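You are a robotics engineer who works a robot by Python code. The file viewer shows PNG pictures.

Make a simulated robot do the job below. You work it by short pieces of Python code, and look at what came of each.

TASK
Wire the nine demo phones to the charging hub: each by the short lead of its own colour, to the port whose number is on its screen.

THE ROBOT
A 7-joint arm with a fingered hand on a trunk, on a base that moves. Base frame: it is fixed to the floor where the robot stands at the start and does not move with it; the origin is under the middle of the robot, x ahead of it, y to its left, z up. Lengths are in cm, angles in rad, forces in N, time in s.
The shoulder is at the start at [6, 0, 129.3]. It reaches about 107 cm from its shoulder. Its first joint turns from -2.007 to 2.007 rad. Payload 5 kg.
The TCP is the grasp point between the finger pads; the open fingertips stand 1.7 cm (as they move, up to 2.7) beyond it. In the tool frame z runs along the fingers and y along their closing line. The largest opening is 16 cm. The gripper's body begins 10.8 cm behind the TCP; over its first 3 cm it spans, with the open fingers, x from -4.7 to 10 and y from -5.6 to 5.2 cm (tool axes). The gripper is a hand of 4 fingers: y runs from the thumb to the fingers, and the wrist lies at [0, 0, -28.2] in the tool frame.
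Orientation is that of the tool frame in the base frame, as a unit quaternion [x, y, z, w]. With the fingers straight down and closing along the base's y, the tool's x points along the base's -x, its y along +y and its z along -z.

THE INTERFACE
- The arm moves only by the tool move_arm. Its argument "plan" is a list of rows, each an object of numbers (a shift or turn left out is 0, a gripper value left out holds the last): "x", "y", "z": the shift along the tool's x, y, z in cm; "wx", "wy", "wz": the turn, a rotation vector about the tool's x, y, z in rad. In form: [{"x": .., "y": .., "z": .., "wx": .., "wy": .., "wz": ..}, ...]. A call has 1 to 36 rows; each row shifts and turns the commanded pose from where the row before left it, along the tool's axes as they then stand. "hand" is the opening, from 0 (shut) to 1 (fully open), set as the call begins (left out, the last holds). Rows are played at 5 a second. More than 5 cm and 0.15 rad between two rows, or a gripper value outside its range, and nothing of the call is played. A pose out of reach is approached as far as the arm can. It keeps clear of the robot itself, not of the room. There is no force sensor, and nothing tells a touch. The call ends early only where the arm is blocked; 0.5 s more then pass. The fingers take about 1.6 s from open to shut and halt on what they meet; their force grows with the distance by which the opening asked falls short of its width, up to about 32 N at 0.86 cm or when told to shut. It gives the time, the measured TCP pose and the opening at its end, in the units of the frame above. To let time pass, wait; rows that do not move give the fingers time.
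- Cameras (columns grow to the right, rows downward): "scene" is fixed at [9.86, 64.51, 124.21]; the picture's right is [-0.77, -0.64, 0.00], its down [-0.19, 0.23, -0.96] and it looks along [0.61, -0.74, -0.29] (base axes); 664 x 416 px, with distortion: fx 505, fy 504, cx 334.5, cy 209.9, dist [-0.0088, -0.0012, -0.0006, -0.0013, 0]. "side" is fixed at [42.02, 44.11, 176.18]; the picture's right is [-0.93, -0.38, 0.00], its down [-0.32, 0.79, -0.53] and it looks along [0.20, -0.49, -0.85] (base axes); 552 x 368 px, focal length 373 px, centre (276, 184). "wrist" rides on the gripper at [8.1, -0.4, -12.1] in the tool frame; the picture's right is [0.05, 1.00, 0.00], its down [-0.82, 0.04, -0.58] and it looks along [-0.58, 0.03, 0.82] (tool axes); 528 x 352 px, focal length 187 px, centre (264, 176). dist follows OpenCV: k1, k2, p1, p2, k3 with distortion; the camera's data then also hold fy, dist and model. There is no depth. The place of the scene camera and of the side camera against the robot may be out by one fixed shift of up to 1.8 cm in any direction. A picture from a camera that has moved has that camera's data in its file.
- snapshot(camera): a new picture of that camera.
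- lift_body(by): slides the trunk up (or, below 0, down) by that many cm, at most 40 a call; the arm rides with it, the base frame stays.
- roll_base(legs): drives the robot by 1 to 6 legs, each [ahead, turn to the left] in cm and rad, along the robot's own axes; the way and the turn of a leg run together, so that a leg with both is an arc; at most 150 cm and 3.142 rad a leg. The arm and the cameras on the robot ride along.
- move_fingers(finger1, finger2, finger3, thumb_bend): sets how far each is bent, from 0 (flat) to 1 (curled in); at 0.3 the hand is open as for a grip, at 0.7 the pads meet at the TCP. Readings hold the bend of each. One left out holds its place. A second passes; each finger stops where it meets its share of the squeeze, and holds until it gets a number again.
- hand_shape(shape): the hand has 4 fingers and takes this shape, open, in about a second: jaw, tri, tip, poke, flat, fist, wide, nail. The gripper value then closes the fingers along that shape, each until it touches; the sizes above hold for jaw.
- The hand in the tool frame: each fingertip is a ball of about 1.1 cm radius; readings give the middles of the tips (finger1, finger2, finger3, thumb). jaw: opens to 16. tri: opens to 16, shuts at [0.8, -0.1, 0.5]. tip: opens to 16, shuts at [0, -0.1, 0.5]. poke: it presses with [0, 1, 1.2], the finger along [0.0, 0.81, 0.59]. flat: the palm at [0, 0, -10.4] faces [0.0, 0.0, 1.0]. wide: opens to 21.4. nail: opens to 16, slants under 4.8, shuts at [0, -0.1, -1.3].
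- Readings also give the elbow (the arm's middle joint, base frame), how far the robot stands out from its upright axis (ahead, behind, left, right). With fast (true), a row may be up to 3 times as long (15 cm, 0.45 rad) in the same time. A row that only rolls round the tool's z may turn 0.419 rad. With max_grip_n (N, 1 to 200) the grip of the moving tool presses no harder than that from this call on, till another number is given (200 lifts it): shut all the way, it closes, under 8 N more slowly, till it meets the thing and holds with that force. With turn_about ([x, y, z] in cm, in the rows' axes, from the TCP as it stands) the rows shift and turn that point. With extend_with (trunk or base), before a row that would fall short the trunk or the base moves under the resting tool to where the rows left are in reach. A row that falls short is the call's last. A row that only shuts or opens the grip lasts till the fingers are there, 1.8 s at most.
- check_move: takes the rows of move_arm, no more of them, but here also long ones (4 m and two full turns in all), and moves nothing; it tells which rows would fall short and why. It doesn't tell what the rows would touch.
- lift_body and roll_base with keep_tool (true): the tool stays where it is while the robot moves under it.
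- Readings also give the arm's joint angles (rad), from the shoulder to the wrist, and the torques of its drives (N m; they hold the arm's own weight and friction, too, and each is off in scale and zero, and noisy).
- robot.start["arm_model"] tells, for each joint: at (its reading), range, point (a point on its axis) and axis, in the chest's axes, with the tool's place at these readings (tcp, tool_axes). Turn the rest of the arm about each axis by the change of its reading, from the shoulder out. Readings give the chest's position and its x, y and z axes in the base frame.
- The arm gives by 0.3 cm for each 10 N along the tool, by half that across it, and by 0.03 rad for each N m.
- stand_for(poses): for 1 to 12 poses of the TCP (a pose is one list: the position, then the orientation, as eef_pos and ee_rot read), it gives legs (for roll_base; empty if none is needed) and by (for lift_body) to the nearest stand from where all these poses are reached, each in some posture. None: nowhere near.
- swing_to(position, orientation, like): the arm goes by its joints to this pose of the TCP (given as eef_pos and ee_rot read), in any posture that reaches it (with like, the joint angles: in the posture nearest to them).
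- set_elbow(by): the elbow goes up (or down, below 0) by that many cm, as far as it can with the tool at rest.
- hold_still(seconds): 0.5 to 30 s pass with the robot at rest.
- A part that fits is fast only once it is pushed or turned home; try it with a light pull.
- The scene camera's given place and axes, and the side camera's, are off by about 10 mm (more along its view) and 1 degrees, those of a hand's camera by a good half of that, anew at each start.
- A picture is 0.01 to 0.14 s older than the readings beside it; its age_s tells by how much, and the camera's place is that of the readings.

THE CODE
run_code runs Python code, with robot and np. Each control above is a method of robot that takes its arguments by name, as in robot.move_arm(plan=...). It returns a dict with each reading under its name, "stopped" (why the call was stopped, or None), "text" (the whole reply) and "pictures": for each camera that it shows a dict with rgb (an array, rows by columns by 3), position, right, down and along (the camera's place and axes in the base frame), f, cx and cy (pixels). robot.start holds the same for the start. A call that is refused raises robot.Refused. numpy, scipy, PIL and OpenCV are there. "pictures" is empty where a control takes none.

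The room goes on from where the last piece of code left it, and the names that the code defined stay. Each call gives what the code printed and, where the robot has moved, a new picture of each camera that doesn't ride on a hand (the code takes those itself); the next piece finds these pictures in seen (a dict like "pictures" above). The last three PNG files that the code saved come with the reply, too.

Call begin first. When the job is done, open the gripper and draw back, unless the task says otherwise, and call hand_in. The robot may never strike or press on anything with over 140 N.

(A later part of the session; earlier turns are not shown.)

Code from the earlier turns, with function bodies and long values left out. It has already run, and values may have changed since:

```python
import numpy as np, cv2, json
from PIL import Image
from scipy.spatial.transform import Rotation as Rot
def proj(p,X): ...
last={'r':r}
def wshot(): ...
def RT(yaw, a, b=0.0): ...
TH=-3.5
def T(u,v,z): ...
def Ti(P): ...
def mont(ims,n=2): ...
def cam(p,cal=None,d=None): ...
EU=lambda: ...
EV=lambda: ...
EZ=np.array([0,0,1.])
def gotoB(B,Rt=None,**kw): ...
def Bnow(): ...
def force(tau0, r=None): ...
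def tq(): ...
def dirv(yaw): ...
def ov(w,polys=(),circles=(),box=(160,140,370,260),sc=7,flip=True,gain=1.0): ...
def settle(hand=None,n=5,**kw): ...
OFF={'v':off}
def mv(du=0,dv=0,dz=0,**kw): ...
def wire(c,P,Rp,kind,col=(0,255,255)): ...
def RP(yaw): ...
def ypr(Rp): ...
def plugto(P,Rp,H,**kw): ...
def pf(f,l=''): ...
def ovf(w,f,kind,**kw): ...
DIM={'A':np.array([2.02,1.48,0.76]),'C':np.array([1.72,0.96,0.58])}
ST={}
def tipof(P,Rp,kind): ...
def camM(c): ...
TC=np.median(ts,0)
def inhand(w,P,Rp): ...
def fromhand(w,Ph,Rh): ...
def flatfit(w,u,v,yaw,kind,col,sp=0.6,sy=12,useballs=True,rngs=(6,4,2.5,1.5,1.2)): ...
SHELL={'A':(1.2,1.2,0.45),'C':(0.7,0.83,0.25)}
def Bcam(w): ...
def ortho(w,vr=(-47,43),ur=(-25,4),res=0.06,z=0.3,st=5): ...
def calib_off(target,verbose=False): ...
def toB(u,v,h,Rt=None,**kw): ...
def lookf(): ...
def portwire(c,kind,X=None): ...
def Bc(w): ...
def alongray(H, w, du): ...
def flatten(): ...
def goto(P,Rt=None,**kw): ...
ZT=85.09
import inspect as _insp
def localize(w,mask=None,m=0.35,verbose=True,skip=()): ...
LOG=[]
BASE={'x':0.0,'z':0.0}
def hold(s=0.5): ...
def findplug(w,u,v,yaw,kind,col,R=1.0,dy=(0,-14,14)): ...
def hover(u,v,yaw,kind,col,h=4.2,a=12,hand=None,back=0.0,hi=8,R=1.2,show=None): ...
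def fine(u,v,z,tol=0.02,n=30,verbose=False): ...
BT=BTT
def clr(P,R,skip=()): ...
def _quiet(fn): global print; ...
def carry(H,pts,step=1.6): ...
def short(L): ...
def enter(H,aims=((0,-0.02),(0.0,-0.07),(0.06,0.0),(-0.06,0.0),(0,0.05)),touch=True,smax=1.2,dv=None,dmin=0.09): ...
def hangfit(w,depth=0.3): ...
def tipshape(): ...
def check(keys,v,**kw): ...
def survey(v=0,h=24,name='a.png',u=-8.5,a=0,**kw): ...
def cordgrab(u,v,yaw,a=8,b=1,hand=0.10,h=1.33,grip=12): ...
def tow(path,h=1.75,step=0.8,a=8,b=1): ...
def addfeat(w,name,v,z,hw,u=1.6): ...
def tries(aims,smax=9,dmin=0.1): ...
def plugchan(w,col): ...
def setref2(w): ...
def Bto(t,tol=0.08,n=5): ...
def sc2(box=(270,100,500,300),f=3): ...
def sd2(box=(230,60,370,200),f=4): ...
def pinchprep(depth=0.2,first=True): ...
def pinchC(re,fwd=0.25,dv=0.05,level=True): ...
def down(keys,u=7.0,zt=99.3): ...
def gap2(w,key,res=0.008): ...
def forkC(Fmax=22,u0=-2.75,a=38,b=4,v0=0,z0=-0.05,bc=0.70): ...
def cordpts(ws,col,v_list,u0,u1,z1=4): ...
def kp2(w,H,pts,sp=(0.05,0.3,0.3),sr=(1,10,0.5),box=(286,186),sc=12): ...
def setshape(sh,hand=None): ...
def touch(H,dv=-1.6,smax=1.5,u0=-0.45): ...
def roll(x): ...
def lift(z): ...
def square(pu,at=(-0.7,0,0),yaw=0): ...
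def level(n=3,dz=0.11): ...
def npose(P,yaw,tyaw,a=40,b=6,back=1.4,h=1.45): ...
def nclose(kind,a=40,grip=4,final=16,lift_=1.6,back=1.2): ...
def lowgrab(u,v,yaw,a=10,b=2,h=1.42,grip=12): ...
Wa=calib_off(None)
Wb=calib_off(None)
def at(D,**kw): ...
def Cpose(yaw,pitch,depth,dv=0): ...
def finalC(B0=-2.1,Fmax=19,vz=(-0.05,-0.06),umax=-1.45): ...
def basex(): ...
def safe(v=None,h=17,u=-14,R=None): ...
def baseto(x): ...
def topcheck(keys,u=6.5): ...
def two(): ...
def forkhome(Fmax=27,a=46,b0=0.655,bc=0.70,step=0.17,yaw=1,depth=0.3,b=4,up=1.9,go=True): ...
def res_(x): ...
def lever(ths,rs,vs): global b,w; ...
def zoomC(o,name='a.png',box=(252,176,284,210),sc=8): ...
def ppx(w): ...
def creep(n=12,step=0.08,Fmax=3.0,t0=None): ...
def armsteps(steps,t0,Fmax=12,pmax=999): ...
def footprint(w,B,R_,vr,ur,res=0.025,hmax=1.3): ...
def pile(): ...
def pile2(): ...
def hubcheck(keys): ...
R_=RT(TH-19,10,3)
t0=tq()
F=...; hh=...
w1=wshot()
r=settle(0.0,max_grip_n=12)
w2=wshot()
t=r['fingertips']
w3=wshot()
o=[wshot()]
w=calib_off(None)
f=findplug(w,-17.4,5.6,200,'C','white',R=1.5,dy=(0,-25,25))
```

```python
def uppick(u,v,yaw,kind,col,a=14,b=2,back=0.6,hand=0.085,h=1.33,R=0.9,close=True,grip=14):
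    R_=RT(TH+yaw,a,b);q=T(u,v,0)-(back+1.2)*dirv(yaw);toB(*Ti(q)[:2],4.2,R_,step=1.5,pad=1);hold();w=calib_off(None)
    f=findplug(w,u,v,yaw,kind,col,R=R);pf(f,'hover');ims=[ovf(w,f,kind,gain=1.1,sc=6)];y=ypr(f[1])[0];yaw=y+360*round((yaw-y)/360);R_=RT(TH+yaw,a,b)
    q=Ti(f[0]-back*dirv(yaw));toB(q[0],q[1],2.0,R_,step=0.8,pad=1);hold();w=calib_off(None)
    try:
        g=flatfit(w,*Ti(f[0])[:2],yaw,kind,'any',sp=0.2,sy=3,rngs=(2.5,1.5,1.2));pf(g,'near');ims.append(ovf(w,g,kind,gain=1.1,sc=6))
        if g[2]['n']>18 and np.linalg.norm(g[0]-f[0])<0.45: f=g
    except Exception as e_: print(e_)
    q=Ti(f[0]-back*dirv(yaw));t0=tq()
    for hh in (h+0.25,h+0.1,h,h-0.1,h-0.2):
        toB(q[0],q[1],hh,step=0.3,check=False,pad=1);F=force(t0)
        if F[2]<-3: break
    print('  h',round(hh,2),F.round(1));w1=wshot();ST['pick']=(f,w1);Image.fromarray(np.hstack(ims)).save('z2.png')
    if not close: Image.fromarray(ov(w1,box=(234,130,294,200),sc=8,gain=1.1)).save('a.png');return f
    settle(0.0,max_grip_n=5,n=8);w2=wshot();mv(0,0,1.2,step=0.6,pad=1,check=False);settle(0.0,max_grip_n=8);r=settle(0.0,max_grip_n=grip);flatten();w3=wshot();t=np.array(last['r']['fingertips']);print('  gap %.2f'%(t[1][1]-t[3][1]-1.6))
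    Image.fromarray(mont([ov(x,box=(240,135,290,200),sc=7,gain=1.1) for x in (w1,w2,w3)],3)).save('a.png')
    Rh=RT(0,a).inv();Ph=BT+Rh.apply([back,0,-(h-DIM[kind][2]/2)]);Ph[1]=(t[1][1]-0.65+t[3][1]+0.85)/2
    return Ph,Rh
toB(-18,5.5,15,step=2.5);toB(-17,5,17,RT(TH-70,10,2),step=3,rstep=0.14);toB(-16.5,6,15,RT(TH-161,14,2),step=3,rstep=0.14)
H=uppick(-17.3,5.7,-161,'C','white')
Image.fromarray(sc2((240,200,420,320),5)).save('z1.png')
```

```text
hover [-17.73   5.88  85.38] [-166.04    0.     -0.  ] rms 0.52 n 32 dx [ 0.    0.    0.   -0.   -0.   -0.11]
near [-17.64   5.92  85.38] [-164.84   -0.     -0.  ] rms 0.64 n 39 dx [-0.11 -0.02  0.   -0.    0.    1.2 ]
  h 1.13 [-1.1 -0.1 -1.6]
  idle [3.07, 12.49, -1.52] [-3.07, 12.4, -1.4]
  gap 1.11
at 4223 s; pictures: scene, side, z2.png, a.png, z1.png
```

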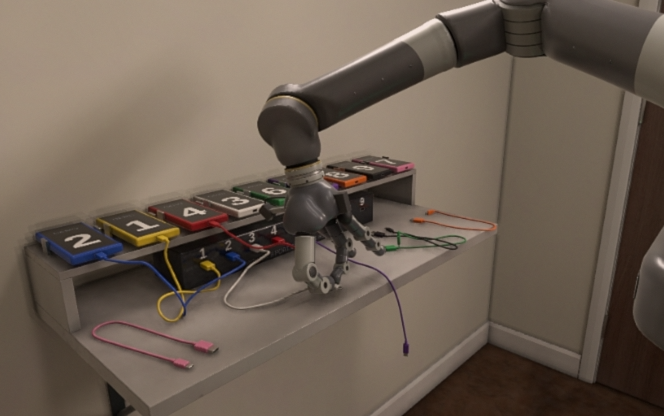

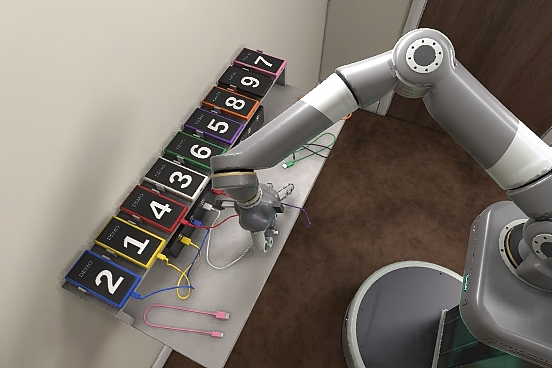

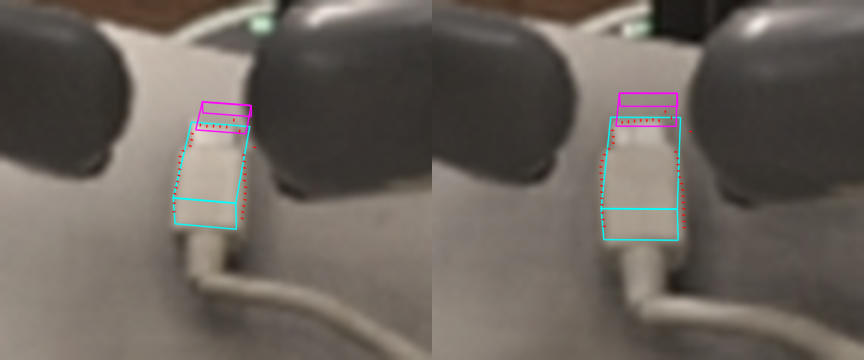

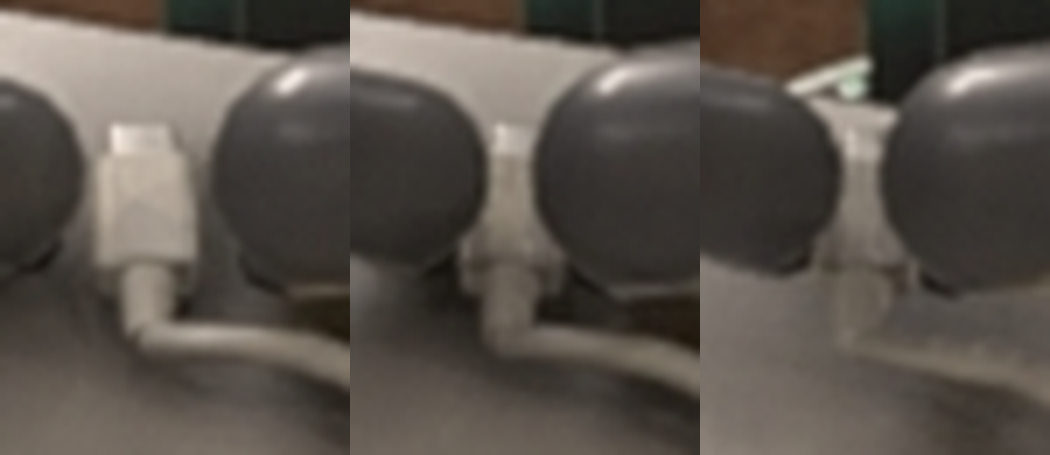

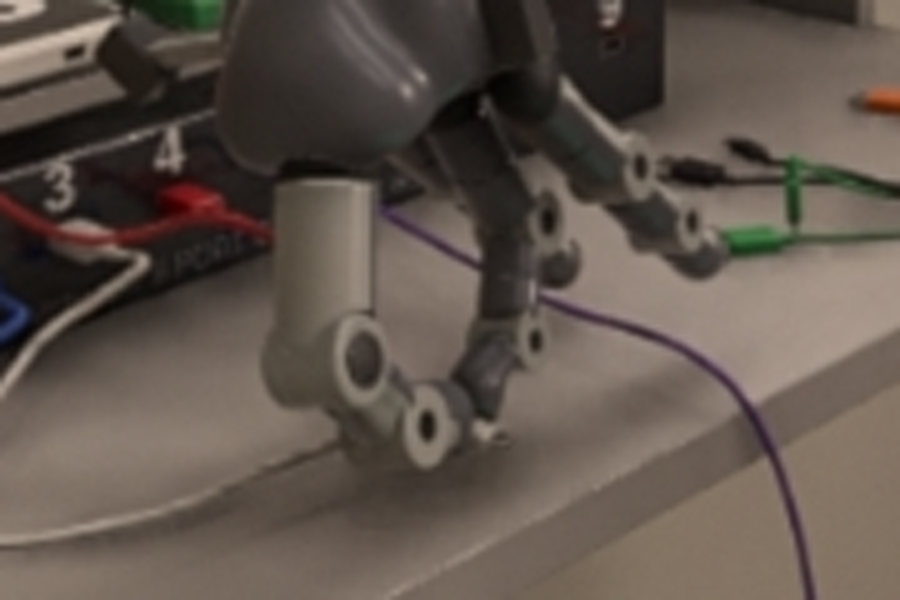

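```python
f,w1=ST['pick'];Lh=DIM['C'][0]/2;Ls=Lh+SHELL['C'][0]
pts=[((Ls,0.41,0.12),(111,125)),((Ls,-0.41,0.12),(171,125)),((Lh,0.46,0.27),(103,155)),((Lh,-0.46,0.27),(186,155)),((-Lh,0.47,0.2),(100,265)),((-Lh,-0.47,0.2),(194,265)),((-Lh,0,-0.27),(None,295))]
H1=kp2(w1,H,pts,sp=(0.5,0.3,0.1),sr=(1,1,5),box=(290,200),sc=7);P,Rq=fromhand(w1,*H1);print(Rq.inv().apply(P-Bc(w1)),Ti(P)-[0,0,ZT],Ti(Bc(w1))-[0,0,ZT])
w=wshot()
Image.fromarray(mont([ov(w1,wire(cam(w1),P,Rq,'C'),box=(240,135,290,200),sc=7,gain=1.1),ov(w,wire(cam(w),*fromhand(w,*H1),'C'),box=(240,135,290,200),sc=7,gain=1.1)],2)).save('a.png')
```

```text
kp dx [-0.31  0.19 -0.01] [1.  0.1 5.9] res [ 0.45 -0.14 -0.76 -0.04 -0.06  0.07  0.36  0.21 -0.35 -0.1   0.34  0.11 -0.1 ]
[ 0.3   0.09 -1.05] [-17.49   5.95   0.06] [-17.25   6.19   1.1 ]
at 4223 s; pictures: a.png
```

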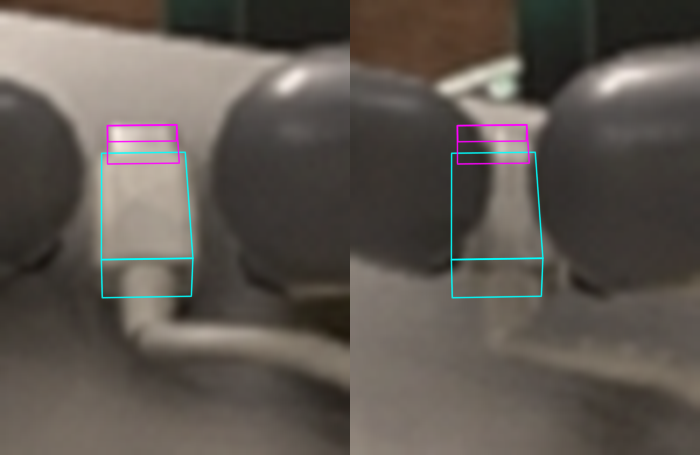

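```python
yaw=-161;R_=RT(TH-161,14,2);b0=Ti(Bnow());calib_off(None);b0=Ti(Bnow())
toB(b0[0],b0[1],1.35,R_,step=0.4,pad=1,check=False);toB(b0[0],b0[1],1.15,step=0.3,pad=1,check=False);settle(0.06,max_grip_n=8);settle(0.08,max_grip_n=14);flatten();wa=wshot()
q=Ti(T(b0[0],b0[1],0)-0.38*dirv(yaw));toB(q[0],q[1],1.3,step=0.3,pad=1,check=False);toB(q[0],q[1],1.13,step=0.3,pad=1,check=False);w1=wshot()
settle(0.0,max_grip_n=5,n=8);w2=wshot();mv(0,0,1.2,step=0.6,pad=1,check=False);settle(0.0,max_grip_n=8);r=settle(0.0,max_grip_n=14);flatten();w3=wshot();t=np.array(last['r']['fingertips']);print('  gap %.2f'%(t[1][1]-t[3][1]-1.6))
Image.fromarray(mont([ov(x,box=(240,135,290,200),sc=7,gain=1.1) for x in (wa,w1,w2,w3)],4)).save('a.png')
```

```text
idle [3.04, 12.28, -1.4] [-2.9, 12.21, -1.32]
  idle [2.95, 12.48, -1.46] [-3.0, 12.31, -1.42]
  gap 1.01
at 4246 s; pictures: scene, side, a.png
```

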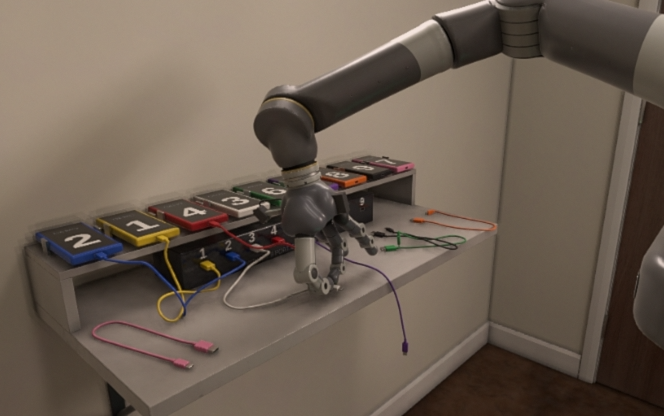

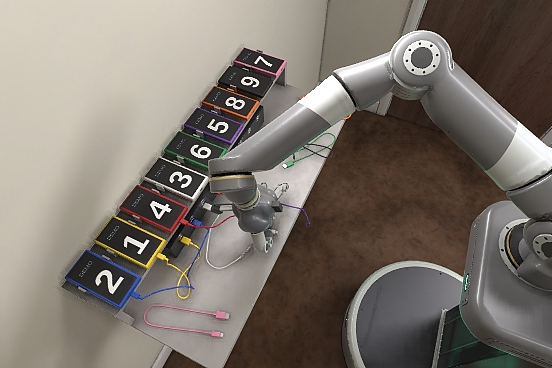

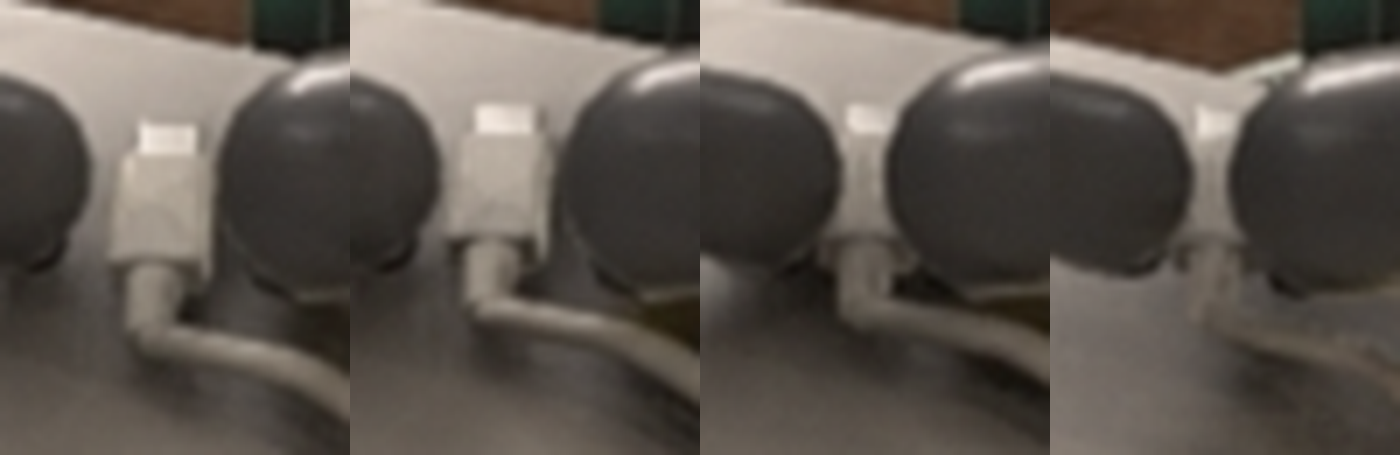

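```python
H=(H1[0]+H1[1].apply([0.33,-0.2,0]),H1[1]*Rot.from_euler('z',-7,degrees=True));s=[]
for u,v,h,y in [(-17,6.5,8,-150),(-16,7,13,-90),(-14,7,13.5,-30),(-8,7,12.5,0)]:
    toB(u,v,h,RT(TH+y,14,2),step=1.3,rstep=0.1);s.append(sc2((200,170,400,330),2.5))
toB(-5,6.9,11.6,step=1,pad=1);hold();w=calib_off(None);print(w.get('ob'));ST['wb']=w
Image.fromarray(mont(s,2)).save('z2.png')
Image.fromarray(mont([ov(w,box=(246,146,286,196),sc=12,gain=1.2),ov(w,wire(cam(w),*fromhand(w,*H),'C'),box=(246,146,286,196),sc=12,gain=1.2)],2)).save('a.png')
```

```text
['Dred', 'Pwhite', 'Dwhite', 'H6', 'HP6', 'Ppurple', 'Dpurple', 'H7', 'HP7', 'H8']
at 4256 s; pictures: scene, side, z2.png, a.png
```

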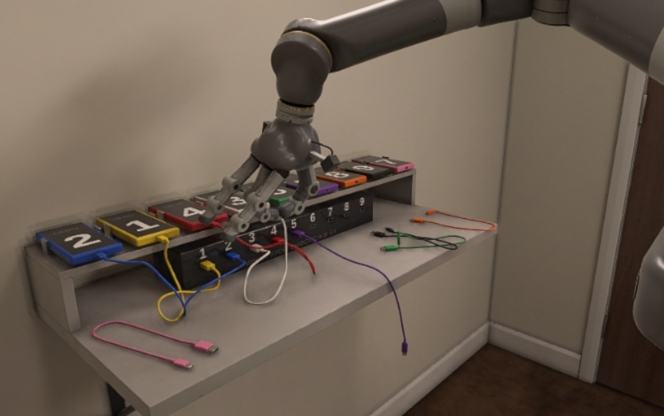

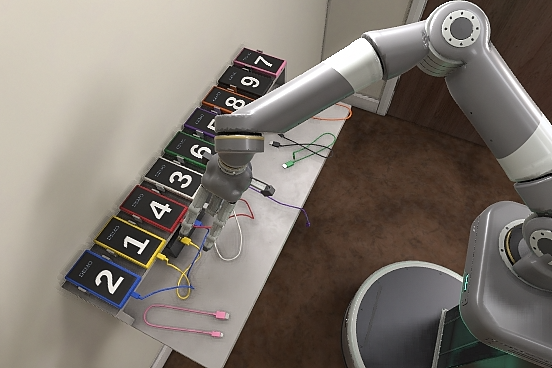

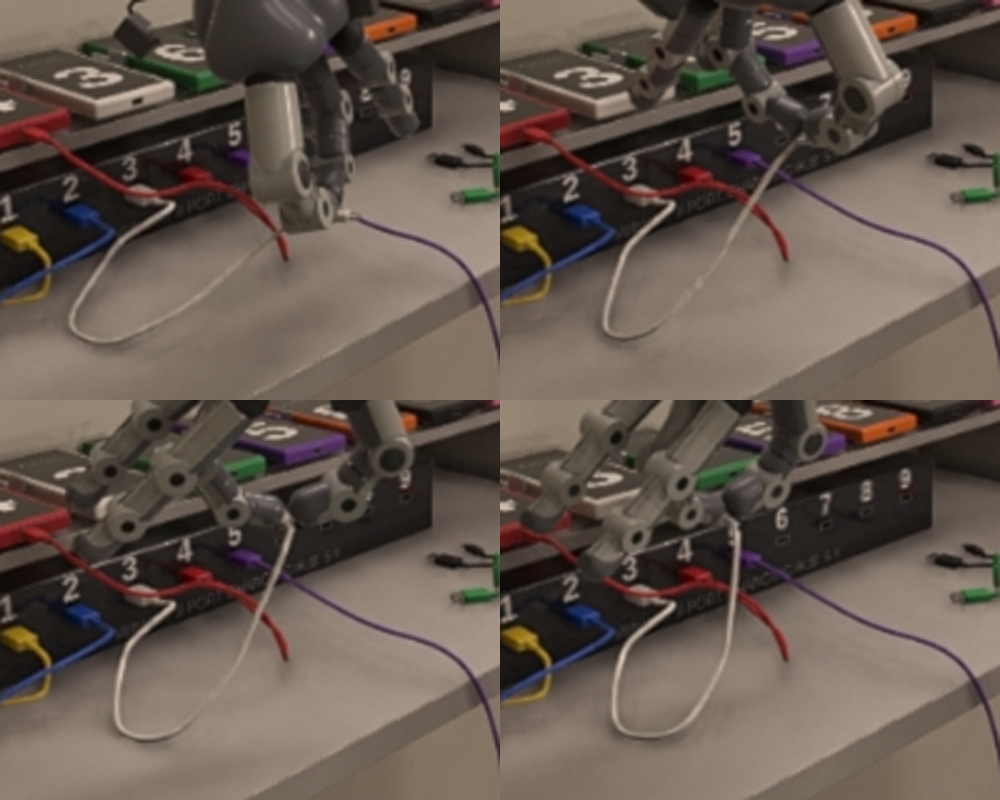

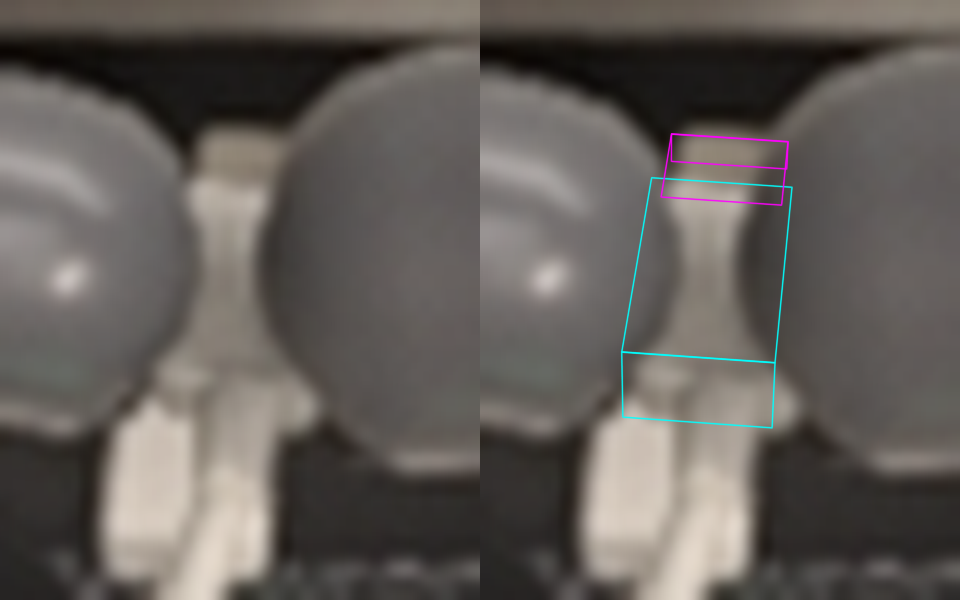

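```python
pts=[((Ls,0.41,0.1),(197,135)),((Ls,0,0.125),(None,128)),((Lh,0,0.28),(None,182)),((-Lh,0.48,0),(155,390)),((-Lh,-0.48,0),(318,400)),((-Lh,0,0.27),(None,362))]
H=kp2(w,H,pts,sp=(0.2,0.3,0.06),sr=(1,4,5),box=(286,196),sc=12);P,Rq=fromhand(w,*H);print(ypr(Rq),Rq.inv().apply(P-Bcam(w)))
toB(-5,4.6,11.6,step=1,pad=1);hold();w=calib_off(None);ST['wb']=w;ST['H']=H
Image.fromarray(mont([ov(w,box=(246,146,286,196),sc=12,gain=1.2),ov(w,wire(cam(w),*fromhand(w,*H),'C'),box=(246,146,286,196),sc=12,gain=1.2)],2)).save('a.png')
Lt=Lh+SHELL['C'][0]
for pu,rl in [(0,0),(0,1.5),(3,1.5)]:
    Rp=RP(0)*Rot.from_euler('y',-pu,degrees=True)*Rot.from_euler('x',rl,degrees=True);R_=Rp*H[1].inv();print(pu,rl,clr(ST['port']+0.3*EU()-Rp.apply([Lt,0,0])-R_.apply(H[0]),R_))
```

```text
kp dx [-0.05 -0.09  0.06] [ 0.  -1.6  1.9] res [-0.    0.23 -0.35  0.09 -0.44 -0.03  0.45  0.2  -0.17]
[0.56 1.6  3.28] [ 0.54 -0.09 -0.93]
0 0 {'shelf/f3': 1.47, 'phones/f3': -0.18}
0 1.5 {'phones/f3': 0.15}
3 1.5 {'phones/f3': 0.2}
at 4258 s; pictures: scene, side, a.png
```

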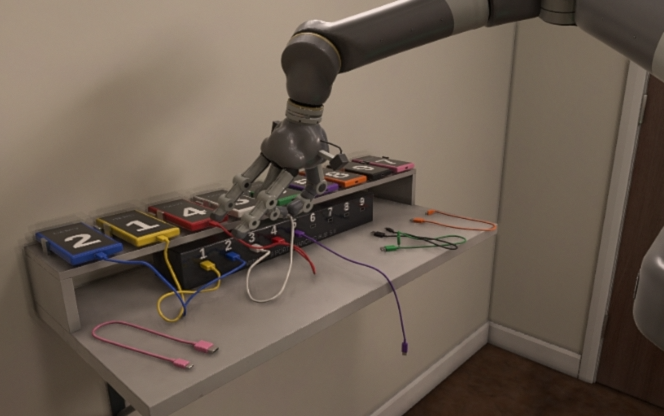

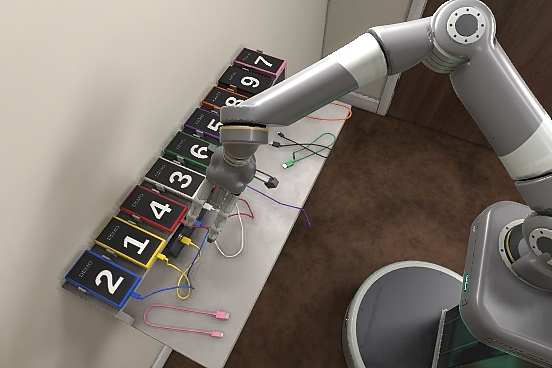

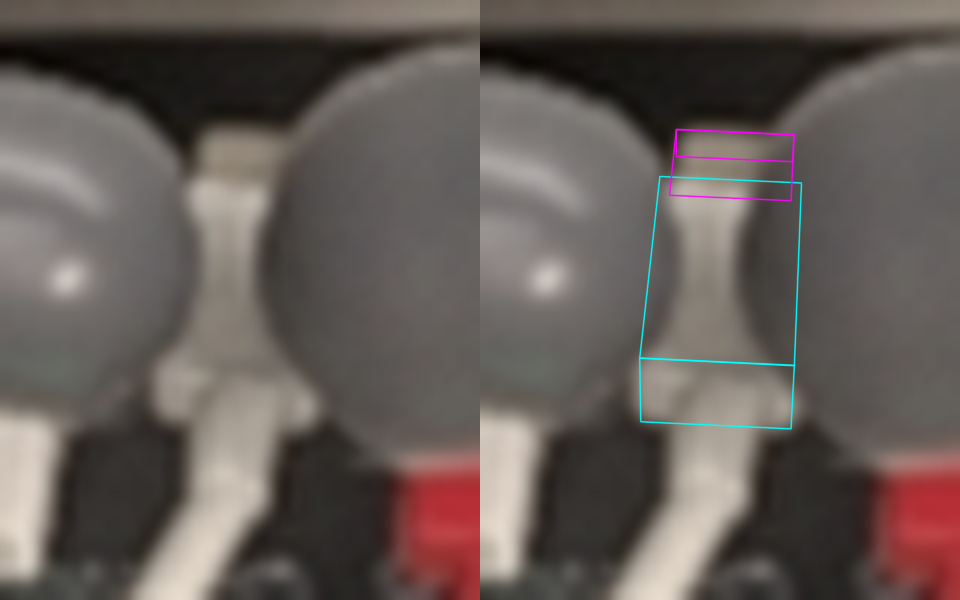

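```python
def creep(n=12,step=0.08,Fmax=3.0,t0=None,umax=9,verbose=True):
    t0=tq() if t0 is None else t0;o=[];L=[]
    for i in range(n):
        r=roll(step);w,e=lookf();F=force(t0);o.append(w);L.append((*e,*F))
        if r.get('stopped'): print('stopped');break
        if e[0]>umax: break
        if len(L)>2 and L[-1][3]+L[-2][3]>1.6*Fmax: break
        if len(L)>3 and L[-1][0]-L[-4][0]<0.06 and L[-1][3]>1: break
    if verbose: print('  ',' '.join('[%.2f %.2f %.2f|%.0f %.0f %.0f]'%l for l in L))
    return o,t0,np.array(L)
def zoomT(o,name='a.png',sc=9):
    k=ST['kind'];P,Rq=fromhand(o[-1],*ST['H']);u_,v_=np.int32(proj(cam(o[-1]),tipof(P,Rq,k)));box=(u_-13,v_-30,u_+15,v_+10)
    Image.fromarray(mont([ov(x,portwire(cam(x),k),box=box,sc=sc,gain=1.3) for x in o]+[ov(x,box=box,sc=sc,gain=1.3) for x in o],len(o))).save(name)
def tipto(e,R_,H=None,**kw):
    H=H or ST['H'];k=ST['kind'];Lt=DIM[k][0]/2+SHELL[k][0];Rp=R_*H[1]
    plugto(ST['port']+e[0]*EU()+e[1]*EV()+e[2]*EZ-Rp.apply([Lt,0,0]),Rp,H,**{**dict(step=0.8,pad=1),**kw})
RC=RT(TH-0.5,12.5,1.7);print(ypr(RC*H[1]))
tipto((-1.5,-1.3,0.5),RC);calib_off(None);tipto((-0.8,-1.3,0.05),RC);fine(-0.4,-1.3,0,tol=0.08)
o,t0,L=creep(n=12,Fmax=2.2);roll(-0.6);zoomT(o[-4:])
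```

```text
[0.3  0.01 2.76]
Traceback (most recent call last):
  File "code486", line 18, in <module>
    tipto((-1.5,-1.3,0.5),RC);calib_off(None);tipto((-0.8,-1.3,0.05),RC);fine(-0.4,-1.3,0,tol=0.08)
                              ~~~~~~~~~^^^^^^
  File "code61", line 10, in calib_off
    w=wshot();k=localize(w,verbose=False);p,R=toolof(cam(w));b=p+R.apply(BT)
                ~~~~~~~~^^^^^^^^^^^^^^^^^
  File "code169", line 30, in localize
    w['d']=np.zeros(6);M=np.stack([handmask(w,cam(w))*255]*3,-1).astype(np.uint8)
                                   ~~~~~~~~^^^^^^^^^^
  File "code169", line 12, in handmask
    for uv,rr in balls(w,c): cv2.circle(M,(int(uv[0]*8-4),int(uv[1]*8-4)),int((rr+0.8)*8),1,-1,cv2.LINE_8,3)
                             ~~~~~~~~~~^^^^^^^^^^^^^^^^^^^^^^^^^^^^^^^^^^^^^^^^^^^^^^^^^^^^^^^^^^^^^^^^^^^^^
cv2.error: OpenCV(4.12.0) /io/opencv/modules/imgproc/src/drawing.cpp:1912: error: (-215:Assertion failed) radius >= 0 && thickness <= MAX_THICKNESS && 0 <= shift && shift <= XY_SHIFT in function 'circle'
at 4259 s; pictures: scene, side
```

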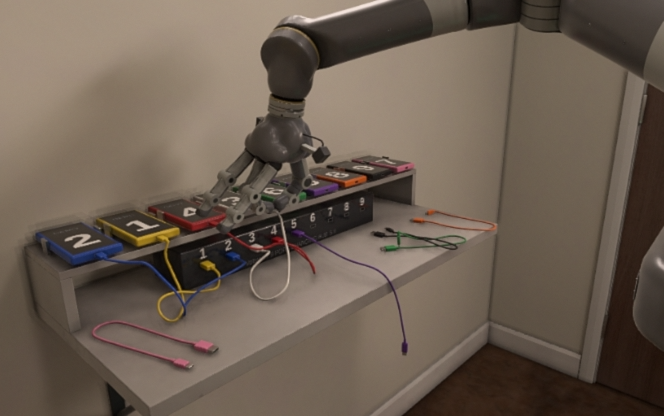

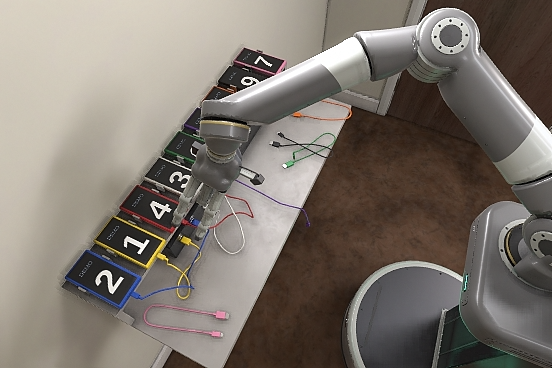

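```python
RHAND=RC
Ws=[w,w1,w2,w3,wa,Wa,Wb,ST['dv']['Pred'],ST['whang'][0],ST['wh']]
Rs=[];Ts=[]
for x in Ws:
    c_=cam(x,d=np.zeros(6));Rs.append((x['R'].inv()*camM(c_)).as_quat());Ts.append(x['R'].inv().apply(c_['position']-x['tcp']))
Rs=Rot.from_quat(Rs);RC=Rs.mean();print(np.degrees((RC.inv()*Rs).magnitude()).round(3),np.mean(Ts,0).round(3),TC.round(3),np.std(Ts,0).round(3));print(RC.as_matrix().round(4))
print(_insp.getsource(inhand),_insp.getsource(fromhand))
w=wshot();localize(w,verbose=False,skip=ST['skip'])
Image.fromarray(mont([ov(w,box=(246,146,286,196),sc=12,gain=1.2),ov(w,wire(cam(w),*fromhand(w,*H),'C'),box=(246,146,286,196),sc=12,gain=1.2)],2)).save('a.png')
```

```text
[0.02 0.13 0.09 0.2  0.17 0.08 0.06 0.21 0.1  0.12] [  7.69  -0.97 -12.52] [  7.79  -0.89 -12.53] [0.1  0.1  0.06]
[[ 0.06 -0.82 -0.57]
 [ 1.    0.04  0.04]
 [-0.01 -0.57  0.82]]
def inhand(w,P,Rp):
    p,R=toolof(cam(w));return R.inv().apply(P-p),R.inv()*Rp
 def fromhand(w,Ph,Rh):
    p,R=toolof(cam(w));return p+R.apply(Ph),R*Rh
at 4259 s; pictures: a.png
```

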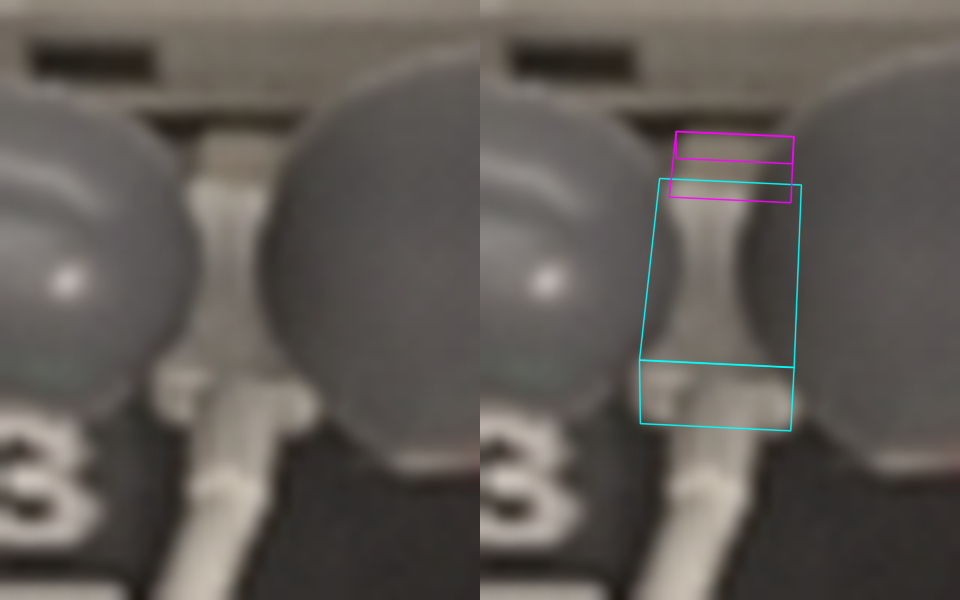

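```python
RC=RC*Rot.from_rotvec([np.radians(0.04),0,0]);RC_BACKUP=RC
calib_off(None);tipto((-0.8,-1.3,0.05),RHAND);fine(-0.4,-1.3,0,tol=0.08)
o,t0,L=creep(n=12,Fmax=2.2);roll(-0.6);zoomT(o[-4:])
```

```text
fine M [-0.38 -1.4   0.01]
   [-0.30 -1.40 0.03|1 1 -1] [-0.23 -1.39 0.03|2 -0 -0] [-0.23 -1.36 0.01|3 -0 1]
at 4264 s; pictures: scene, side, a.png
```

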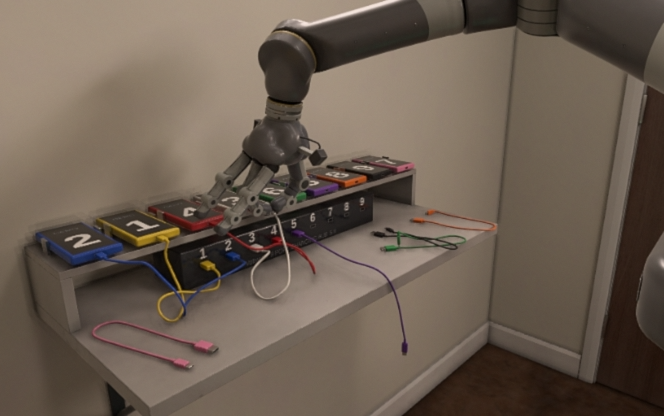

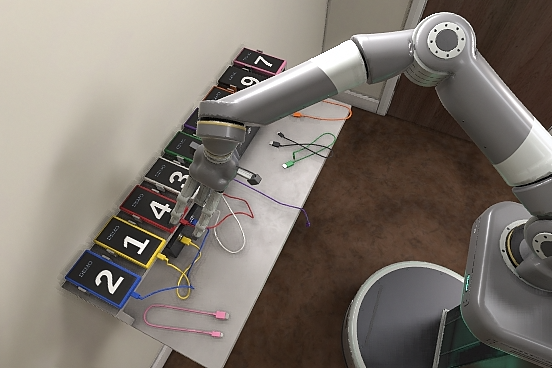

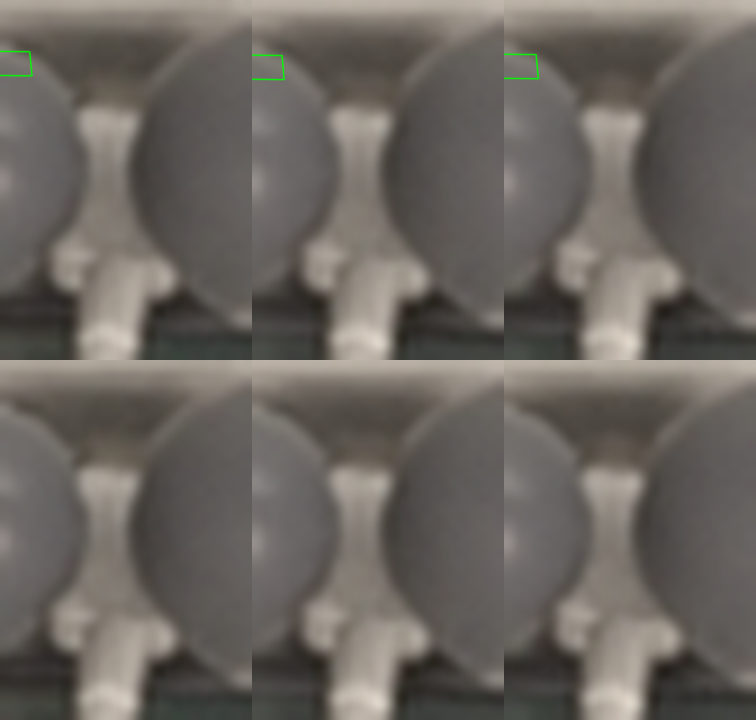

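```python
ST['H']=H=alongray(H,ST['wb'],0.24);w,e=lookf();print(e.round(2));mv(0,-e[1],0.1-e[2],check=False,step=0.5);hold()
fine(-0.3,-0.02,-0.02,tol=0.025)
o,t0,L=creep(n=10,Fmax=3.0,umax=0.3);zoomT(o[-5:])
```

```text
[-0.56 -1.35 -0.19]
  fine M [-0.27 -0.05 -0.01]
   [-0.22 -0.05 0.02|0 0 -0] [-0.12 -0.05 0.03|-1 -1 1] [-0.00 -0.03 -0.00|-0 -0 -0] [0.01 -0.02 0.02|1 -1 1] [0.05 -0.02 0.03|3 -1 1] [0.06 -0.01 0.03|3 -1 1]
at 4270 s; pictures: scene, side, a.png
```

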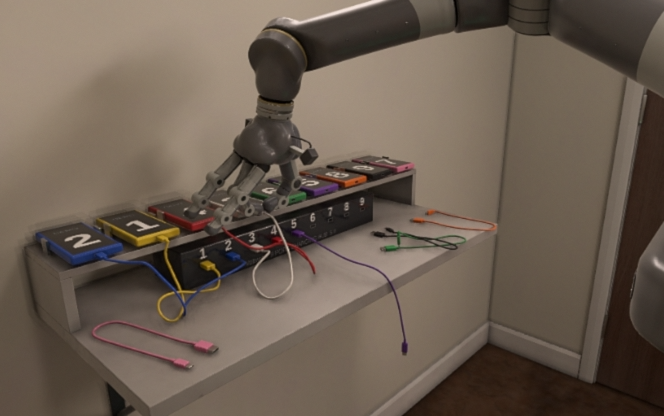

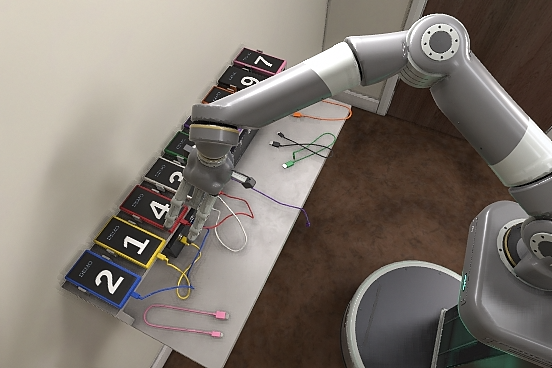

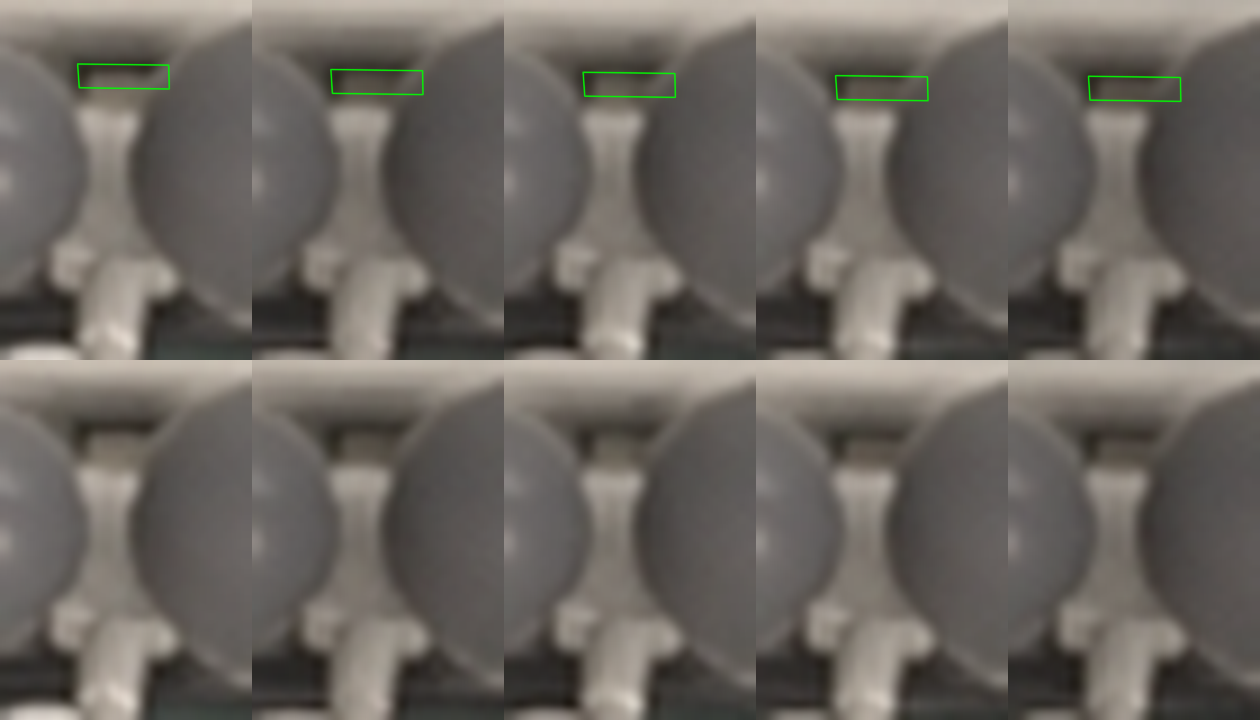

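```python
def probe(aims,good=0.11,Fmax=3.0):
    for v,z in aims:
        roll(-0.45)
        if not fine(-0.27,v,z,tol=0.025): continue
        o,t0,L=creep(n=10,Fmax=Fmax,umax=0.3,verbose=False);print('  aim',v,z,'->',L[-1].round(2),'at',L[-3,1:3].round(2));LOG.append((ST['key'],v,z,L[-1].round(2).tolist()))
        if L[-2:,0].mean()>good: break
    zoomT(o[-4:]);return o,t0,L
o,t0,L=probe([(0.05,-0.02),(0.04,-0.09),(-0.03,-0.09),(0.04,0.06)])
```

```text
fine mmmmmrmrlmlmllllmmmmmm [-0.21  0.05 -0.01]
  aim 0.05 -0.02 -> [0.04 0.09 0.02 2.97 0.18 0.29] at [ 0.09 -0.01]
  fine rmmmmm [-0.34  0.02 -0.08]
  aim 0.04 -0.09 -> [ 0.07  0.06 -0.06  4.1   0.46  0.56] at [ 0.05 -0.08]
  fine mrmmmmmmmmmmmmmmmmmm [-0.28 -0.06 -0.1 ]
  aim -0.03 -0.09 -> [ 0.01 -0.04 -0.09  3.07 -0.33  0.21] at [-0.04 -0.1 ]
  fine rmlm [-0.36  0.03  0.08]
  aim 0.04 0.06 -> [0.   0.07 0.1  2.24 0.34 0.45] at [0.04 0.11]
at 4331 s; pictures: scene, side, a.png
```

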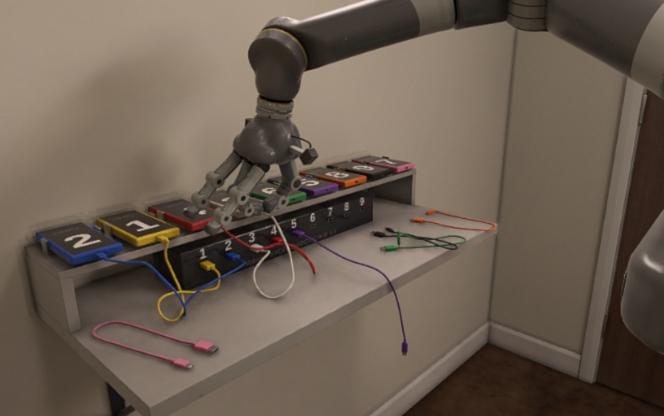

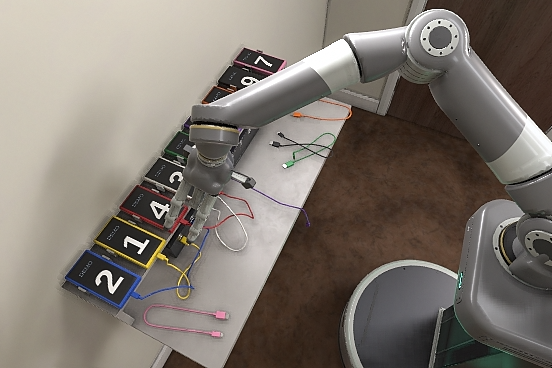

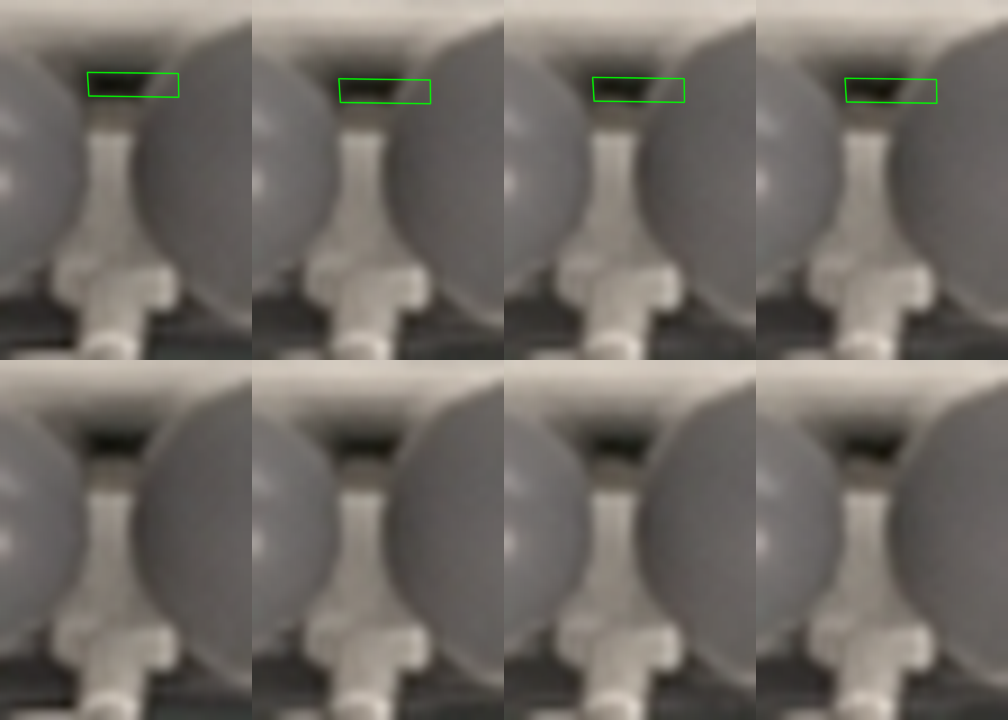

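```python
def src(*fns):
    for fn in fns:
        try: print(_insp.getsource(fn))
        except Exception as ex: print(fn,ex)
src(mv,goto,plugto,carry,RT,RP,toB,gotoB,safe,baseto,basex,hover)
```

```text
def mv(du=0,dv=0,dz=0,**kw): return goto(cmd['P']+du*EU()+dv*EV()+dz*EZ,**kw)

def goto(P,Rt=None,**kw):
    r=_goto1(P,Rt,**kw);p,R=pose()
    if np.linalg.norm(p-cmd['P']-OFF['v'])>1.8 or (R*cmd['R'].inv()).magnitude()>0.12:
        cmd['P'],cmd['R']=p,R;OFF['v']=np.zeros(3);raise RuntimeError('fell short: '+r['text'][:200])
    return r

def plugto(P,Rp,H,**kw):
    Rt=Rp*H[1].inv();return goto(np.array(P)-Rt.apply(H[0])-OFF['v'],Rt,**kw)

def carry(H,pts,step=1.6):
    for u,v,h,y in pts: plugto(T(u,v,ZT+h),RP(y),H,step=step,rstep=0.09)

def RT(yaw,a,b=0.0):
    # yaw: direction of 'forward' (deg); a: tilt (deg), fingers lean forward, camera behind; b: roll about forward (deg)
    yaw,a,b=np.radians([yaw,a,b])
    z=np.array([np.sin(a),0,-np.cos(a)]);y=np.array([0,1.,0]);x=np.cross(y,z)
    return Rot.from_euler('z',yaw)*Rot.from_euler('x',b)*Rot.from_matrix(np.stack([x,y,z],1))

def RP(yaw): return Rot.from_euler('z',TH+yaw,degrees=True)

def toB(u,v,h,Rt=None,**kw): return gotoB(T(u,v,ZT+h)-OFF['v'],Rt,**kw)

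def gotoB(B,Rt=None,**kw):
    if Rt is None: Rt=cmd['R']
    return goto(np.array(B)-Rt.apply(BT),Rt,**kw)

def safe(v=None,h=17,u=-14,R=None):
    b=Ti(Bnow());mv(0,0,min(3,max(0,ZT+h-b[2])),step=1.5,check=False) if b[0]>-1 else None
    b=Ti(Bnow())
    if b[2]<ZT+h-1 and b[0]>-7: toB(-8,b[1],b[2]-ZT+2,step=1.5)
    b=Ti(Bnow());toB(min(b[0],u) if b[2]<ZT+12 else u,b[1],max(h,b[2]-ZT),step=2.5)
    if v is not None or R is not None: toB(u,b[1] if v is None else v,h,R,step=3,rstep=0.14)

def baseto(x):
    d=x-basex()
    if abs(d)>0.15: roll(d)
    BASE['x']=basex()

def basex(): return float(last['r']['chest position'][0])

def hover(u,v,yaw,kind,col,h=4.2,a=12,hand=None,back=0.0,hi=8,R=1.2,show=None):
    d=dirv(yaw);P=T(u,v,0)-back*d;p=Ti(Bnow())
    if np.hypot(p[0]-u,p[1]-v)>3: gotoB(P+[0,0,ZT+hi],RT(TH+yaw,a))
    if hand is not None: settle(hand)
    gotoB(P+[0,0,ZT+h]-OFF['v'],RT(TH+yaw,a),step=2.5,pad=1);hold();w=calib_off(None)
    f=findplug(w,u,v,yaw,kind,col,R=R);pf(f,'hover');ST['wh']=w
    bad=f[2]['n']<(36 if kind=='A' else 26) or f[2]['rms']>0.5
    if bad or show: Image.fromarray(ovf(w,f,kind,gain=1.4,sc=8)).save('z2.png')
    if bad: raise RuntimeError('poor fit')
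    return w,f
at 4331 s; pictures: none, as the robot has not moved
```

```python
roll(-0.45)
w,e=lookf();print(e.round(2),BASE,np.round(ypr(ST['f'][1]),1))
Image.fromarray(cv2.resize(w['rgb'][::-1,::-1],None,fx=2,fy=2,interpolation=cv2.INTER_CUBIC)).save('a.png')
P,Rq=fromhand(w,*ST['H'])
Image.fromarray(mont([ov(w,box=(244,156,292,212),sc=12,gain=1.2),ov(w,portwire(cam(w),'C')+wire(cam(w),P,Rq,'C'),box=(244,156,292,212),sc=12,gain=1.2)],2)).save('z1.png')
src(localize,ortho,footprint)
```

```text
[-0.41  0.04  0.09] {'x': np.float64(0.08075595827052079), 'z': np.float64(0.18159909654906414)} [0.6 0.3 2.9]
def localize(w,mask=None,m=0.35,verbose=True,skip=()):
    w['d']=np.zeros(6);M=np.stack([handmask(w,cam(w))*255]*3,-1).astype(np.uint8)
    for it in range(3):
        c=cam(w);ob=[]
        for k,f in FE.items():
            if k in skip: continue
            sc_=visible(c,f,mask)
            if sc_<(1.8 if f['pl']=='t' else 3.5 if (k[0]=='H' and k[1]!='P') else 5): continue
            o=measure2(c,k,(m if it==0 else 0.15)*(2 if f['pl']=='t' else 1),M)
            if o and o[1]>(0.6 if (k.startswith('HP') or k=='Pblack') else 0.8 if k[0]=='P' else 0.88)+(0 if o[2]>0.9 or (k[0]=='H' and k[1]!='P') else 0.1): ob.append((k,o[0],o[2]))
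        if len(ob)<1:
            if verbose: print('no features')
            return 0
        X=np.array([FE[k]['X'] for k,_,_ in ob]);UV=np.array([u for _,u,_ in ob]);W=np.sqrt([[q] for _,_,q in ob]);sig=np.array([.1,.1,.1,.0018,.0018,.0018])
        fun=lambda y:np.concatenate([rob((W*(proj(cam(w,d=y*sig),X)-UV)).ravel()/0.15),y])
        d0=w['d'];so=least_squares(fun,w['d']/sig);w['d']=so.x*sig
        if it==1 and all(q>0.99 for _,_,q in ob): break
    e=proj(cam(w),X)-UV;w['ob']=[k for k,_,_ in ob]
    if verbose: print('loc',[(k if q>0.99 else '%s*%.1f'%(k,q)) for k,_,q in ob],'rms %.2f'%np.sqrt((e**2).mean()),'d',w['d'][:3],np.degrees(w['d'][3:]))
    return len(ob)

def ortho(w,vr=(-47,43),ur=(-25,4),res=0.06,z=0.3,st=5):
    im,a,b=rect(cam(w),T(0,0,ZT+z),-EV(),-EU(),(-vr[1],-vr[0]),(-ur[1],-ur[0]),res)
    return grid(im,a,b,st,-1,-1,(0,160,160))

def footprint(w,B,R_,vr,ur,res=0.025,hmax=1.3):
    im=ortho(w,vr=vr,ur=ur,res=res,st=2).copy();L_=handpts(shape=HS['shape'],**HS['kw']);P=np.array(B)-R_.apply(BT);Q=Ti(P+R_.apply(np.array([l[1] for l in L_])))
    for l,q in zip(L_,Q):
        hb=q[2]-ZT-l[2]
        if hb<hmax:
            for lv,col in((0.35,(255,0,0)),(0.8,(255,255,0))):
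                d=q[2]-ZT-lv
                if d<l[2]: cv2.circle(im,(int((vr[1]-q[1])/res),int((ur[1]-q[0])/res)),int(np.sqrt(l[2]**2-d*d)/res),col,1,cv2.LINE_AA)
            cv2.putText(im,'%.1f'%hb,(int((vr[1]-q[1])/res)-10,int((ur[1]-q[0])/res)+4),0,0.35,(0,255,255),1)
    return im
at 4332 s; pictures: scene, side, a.png, z1.png
```

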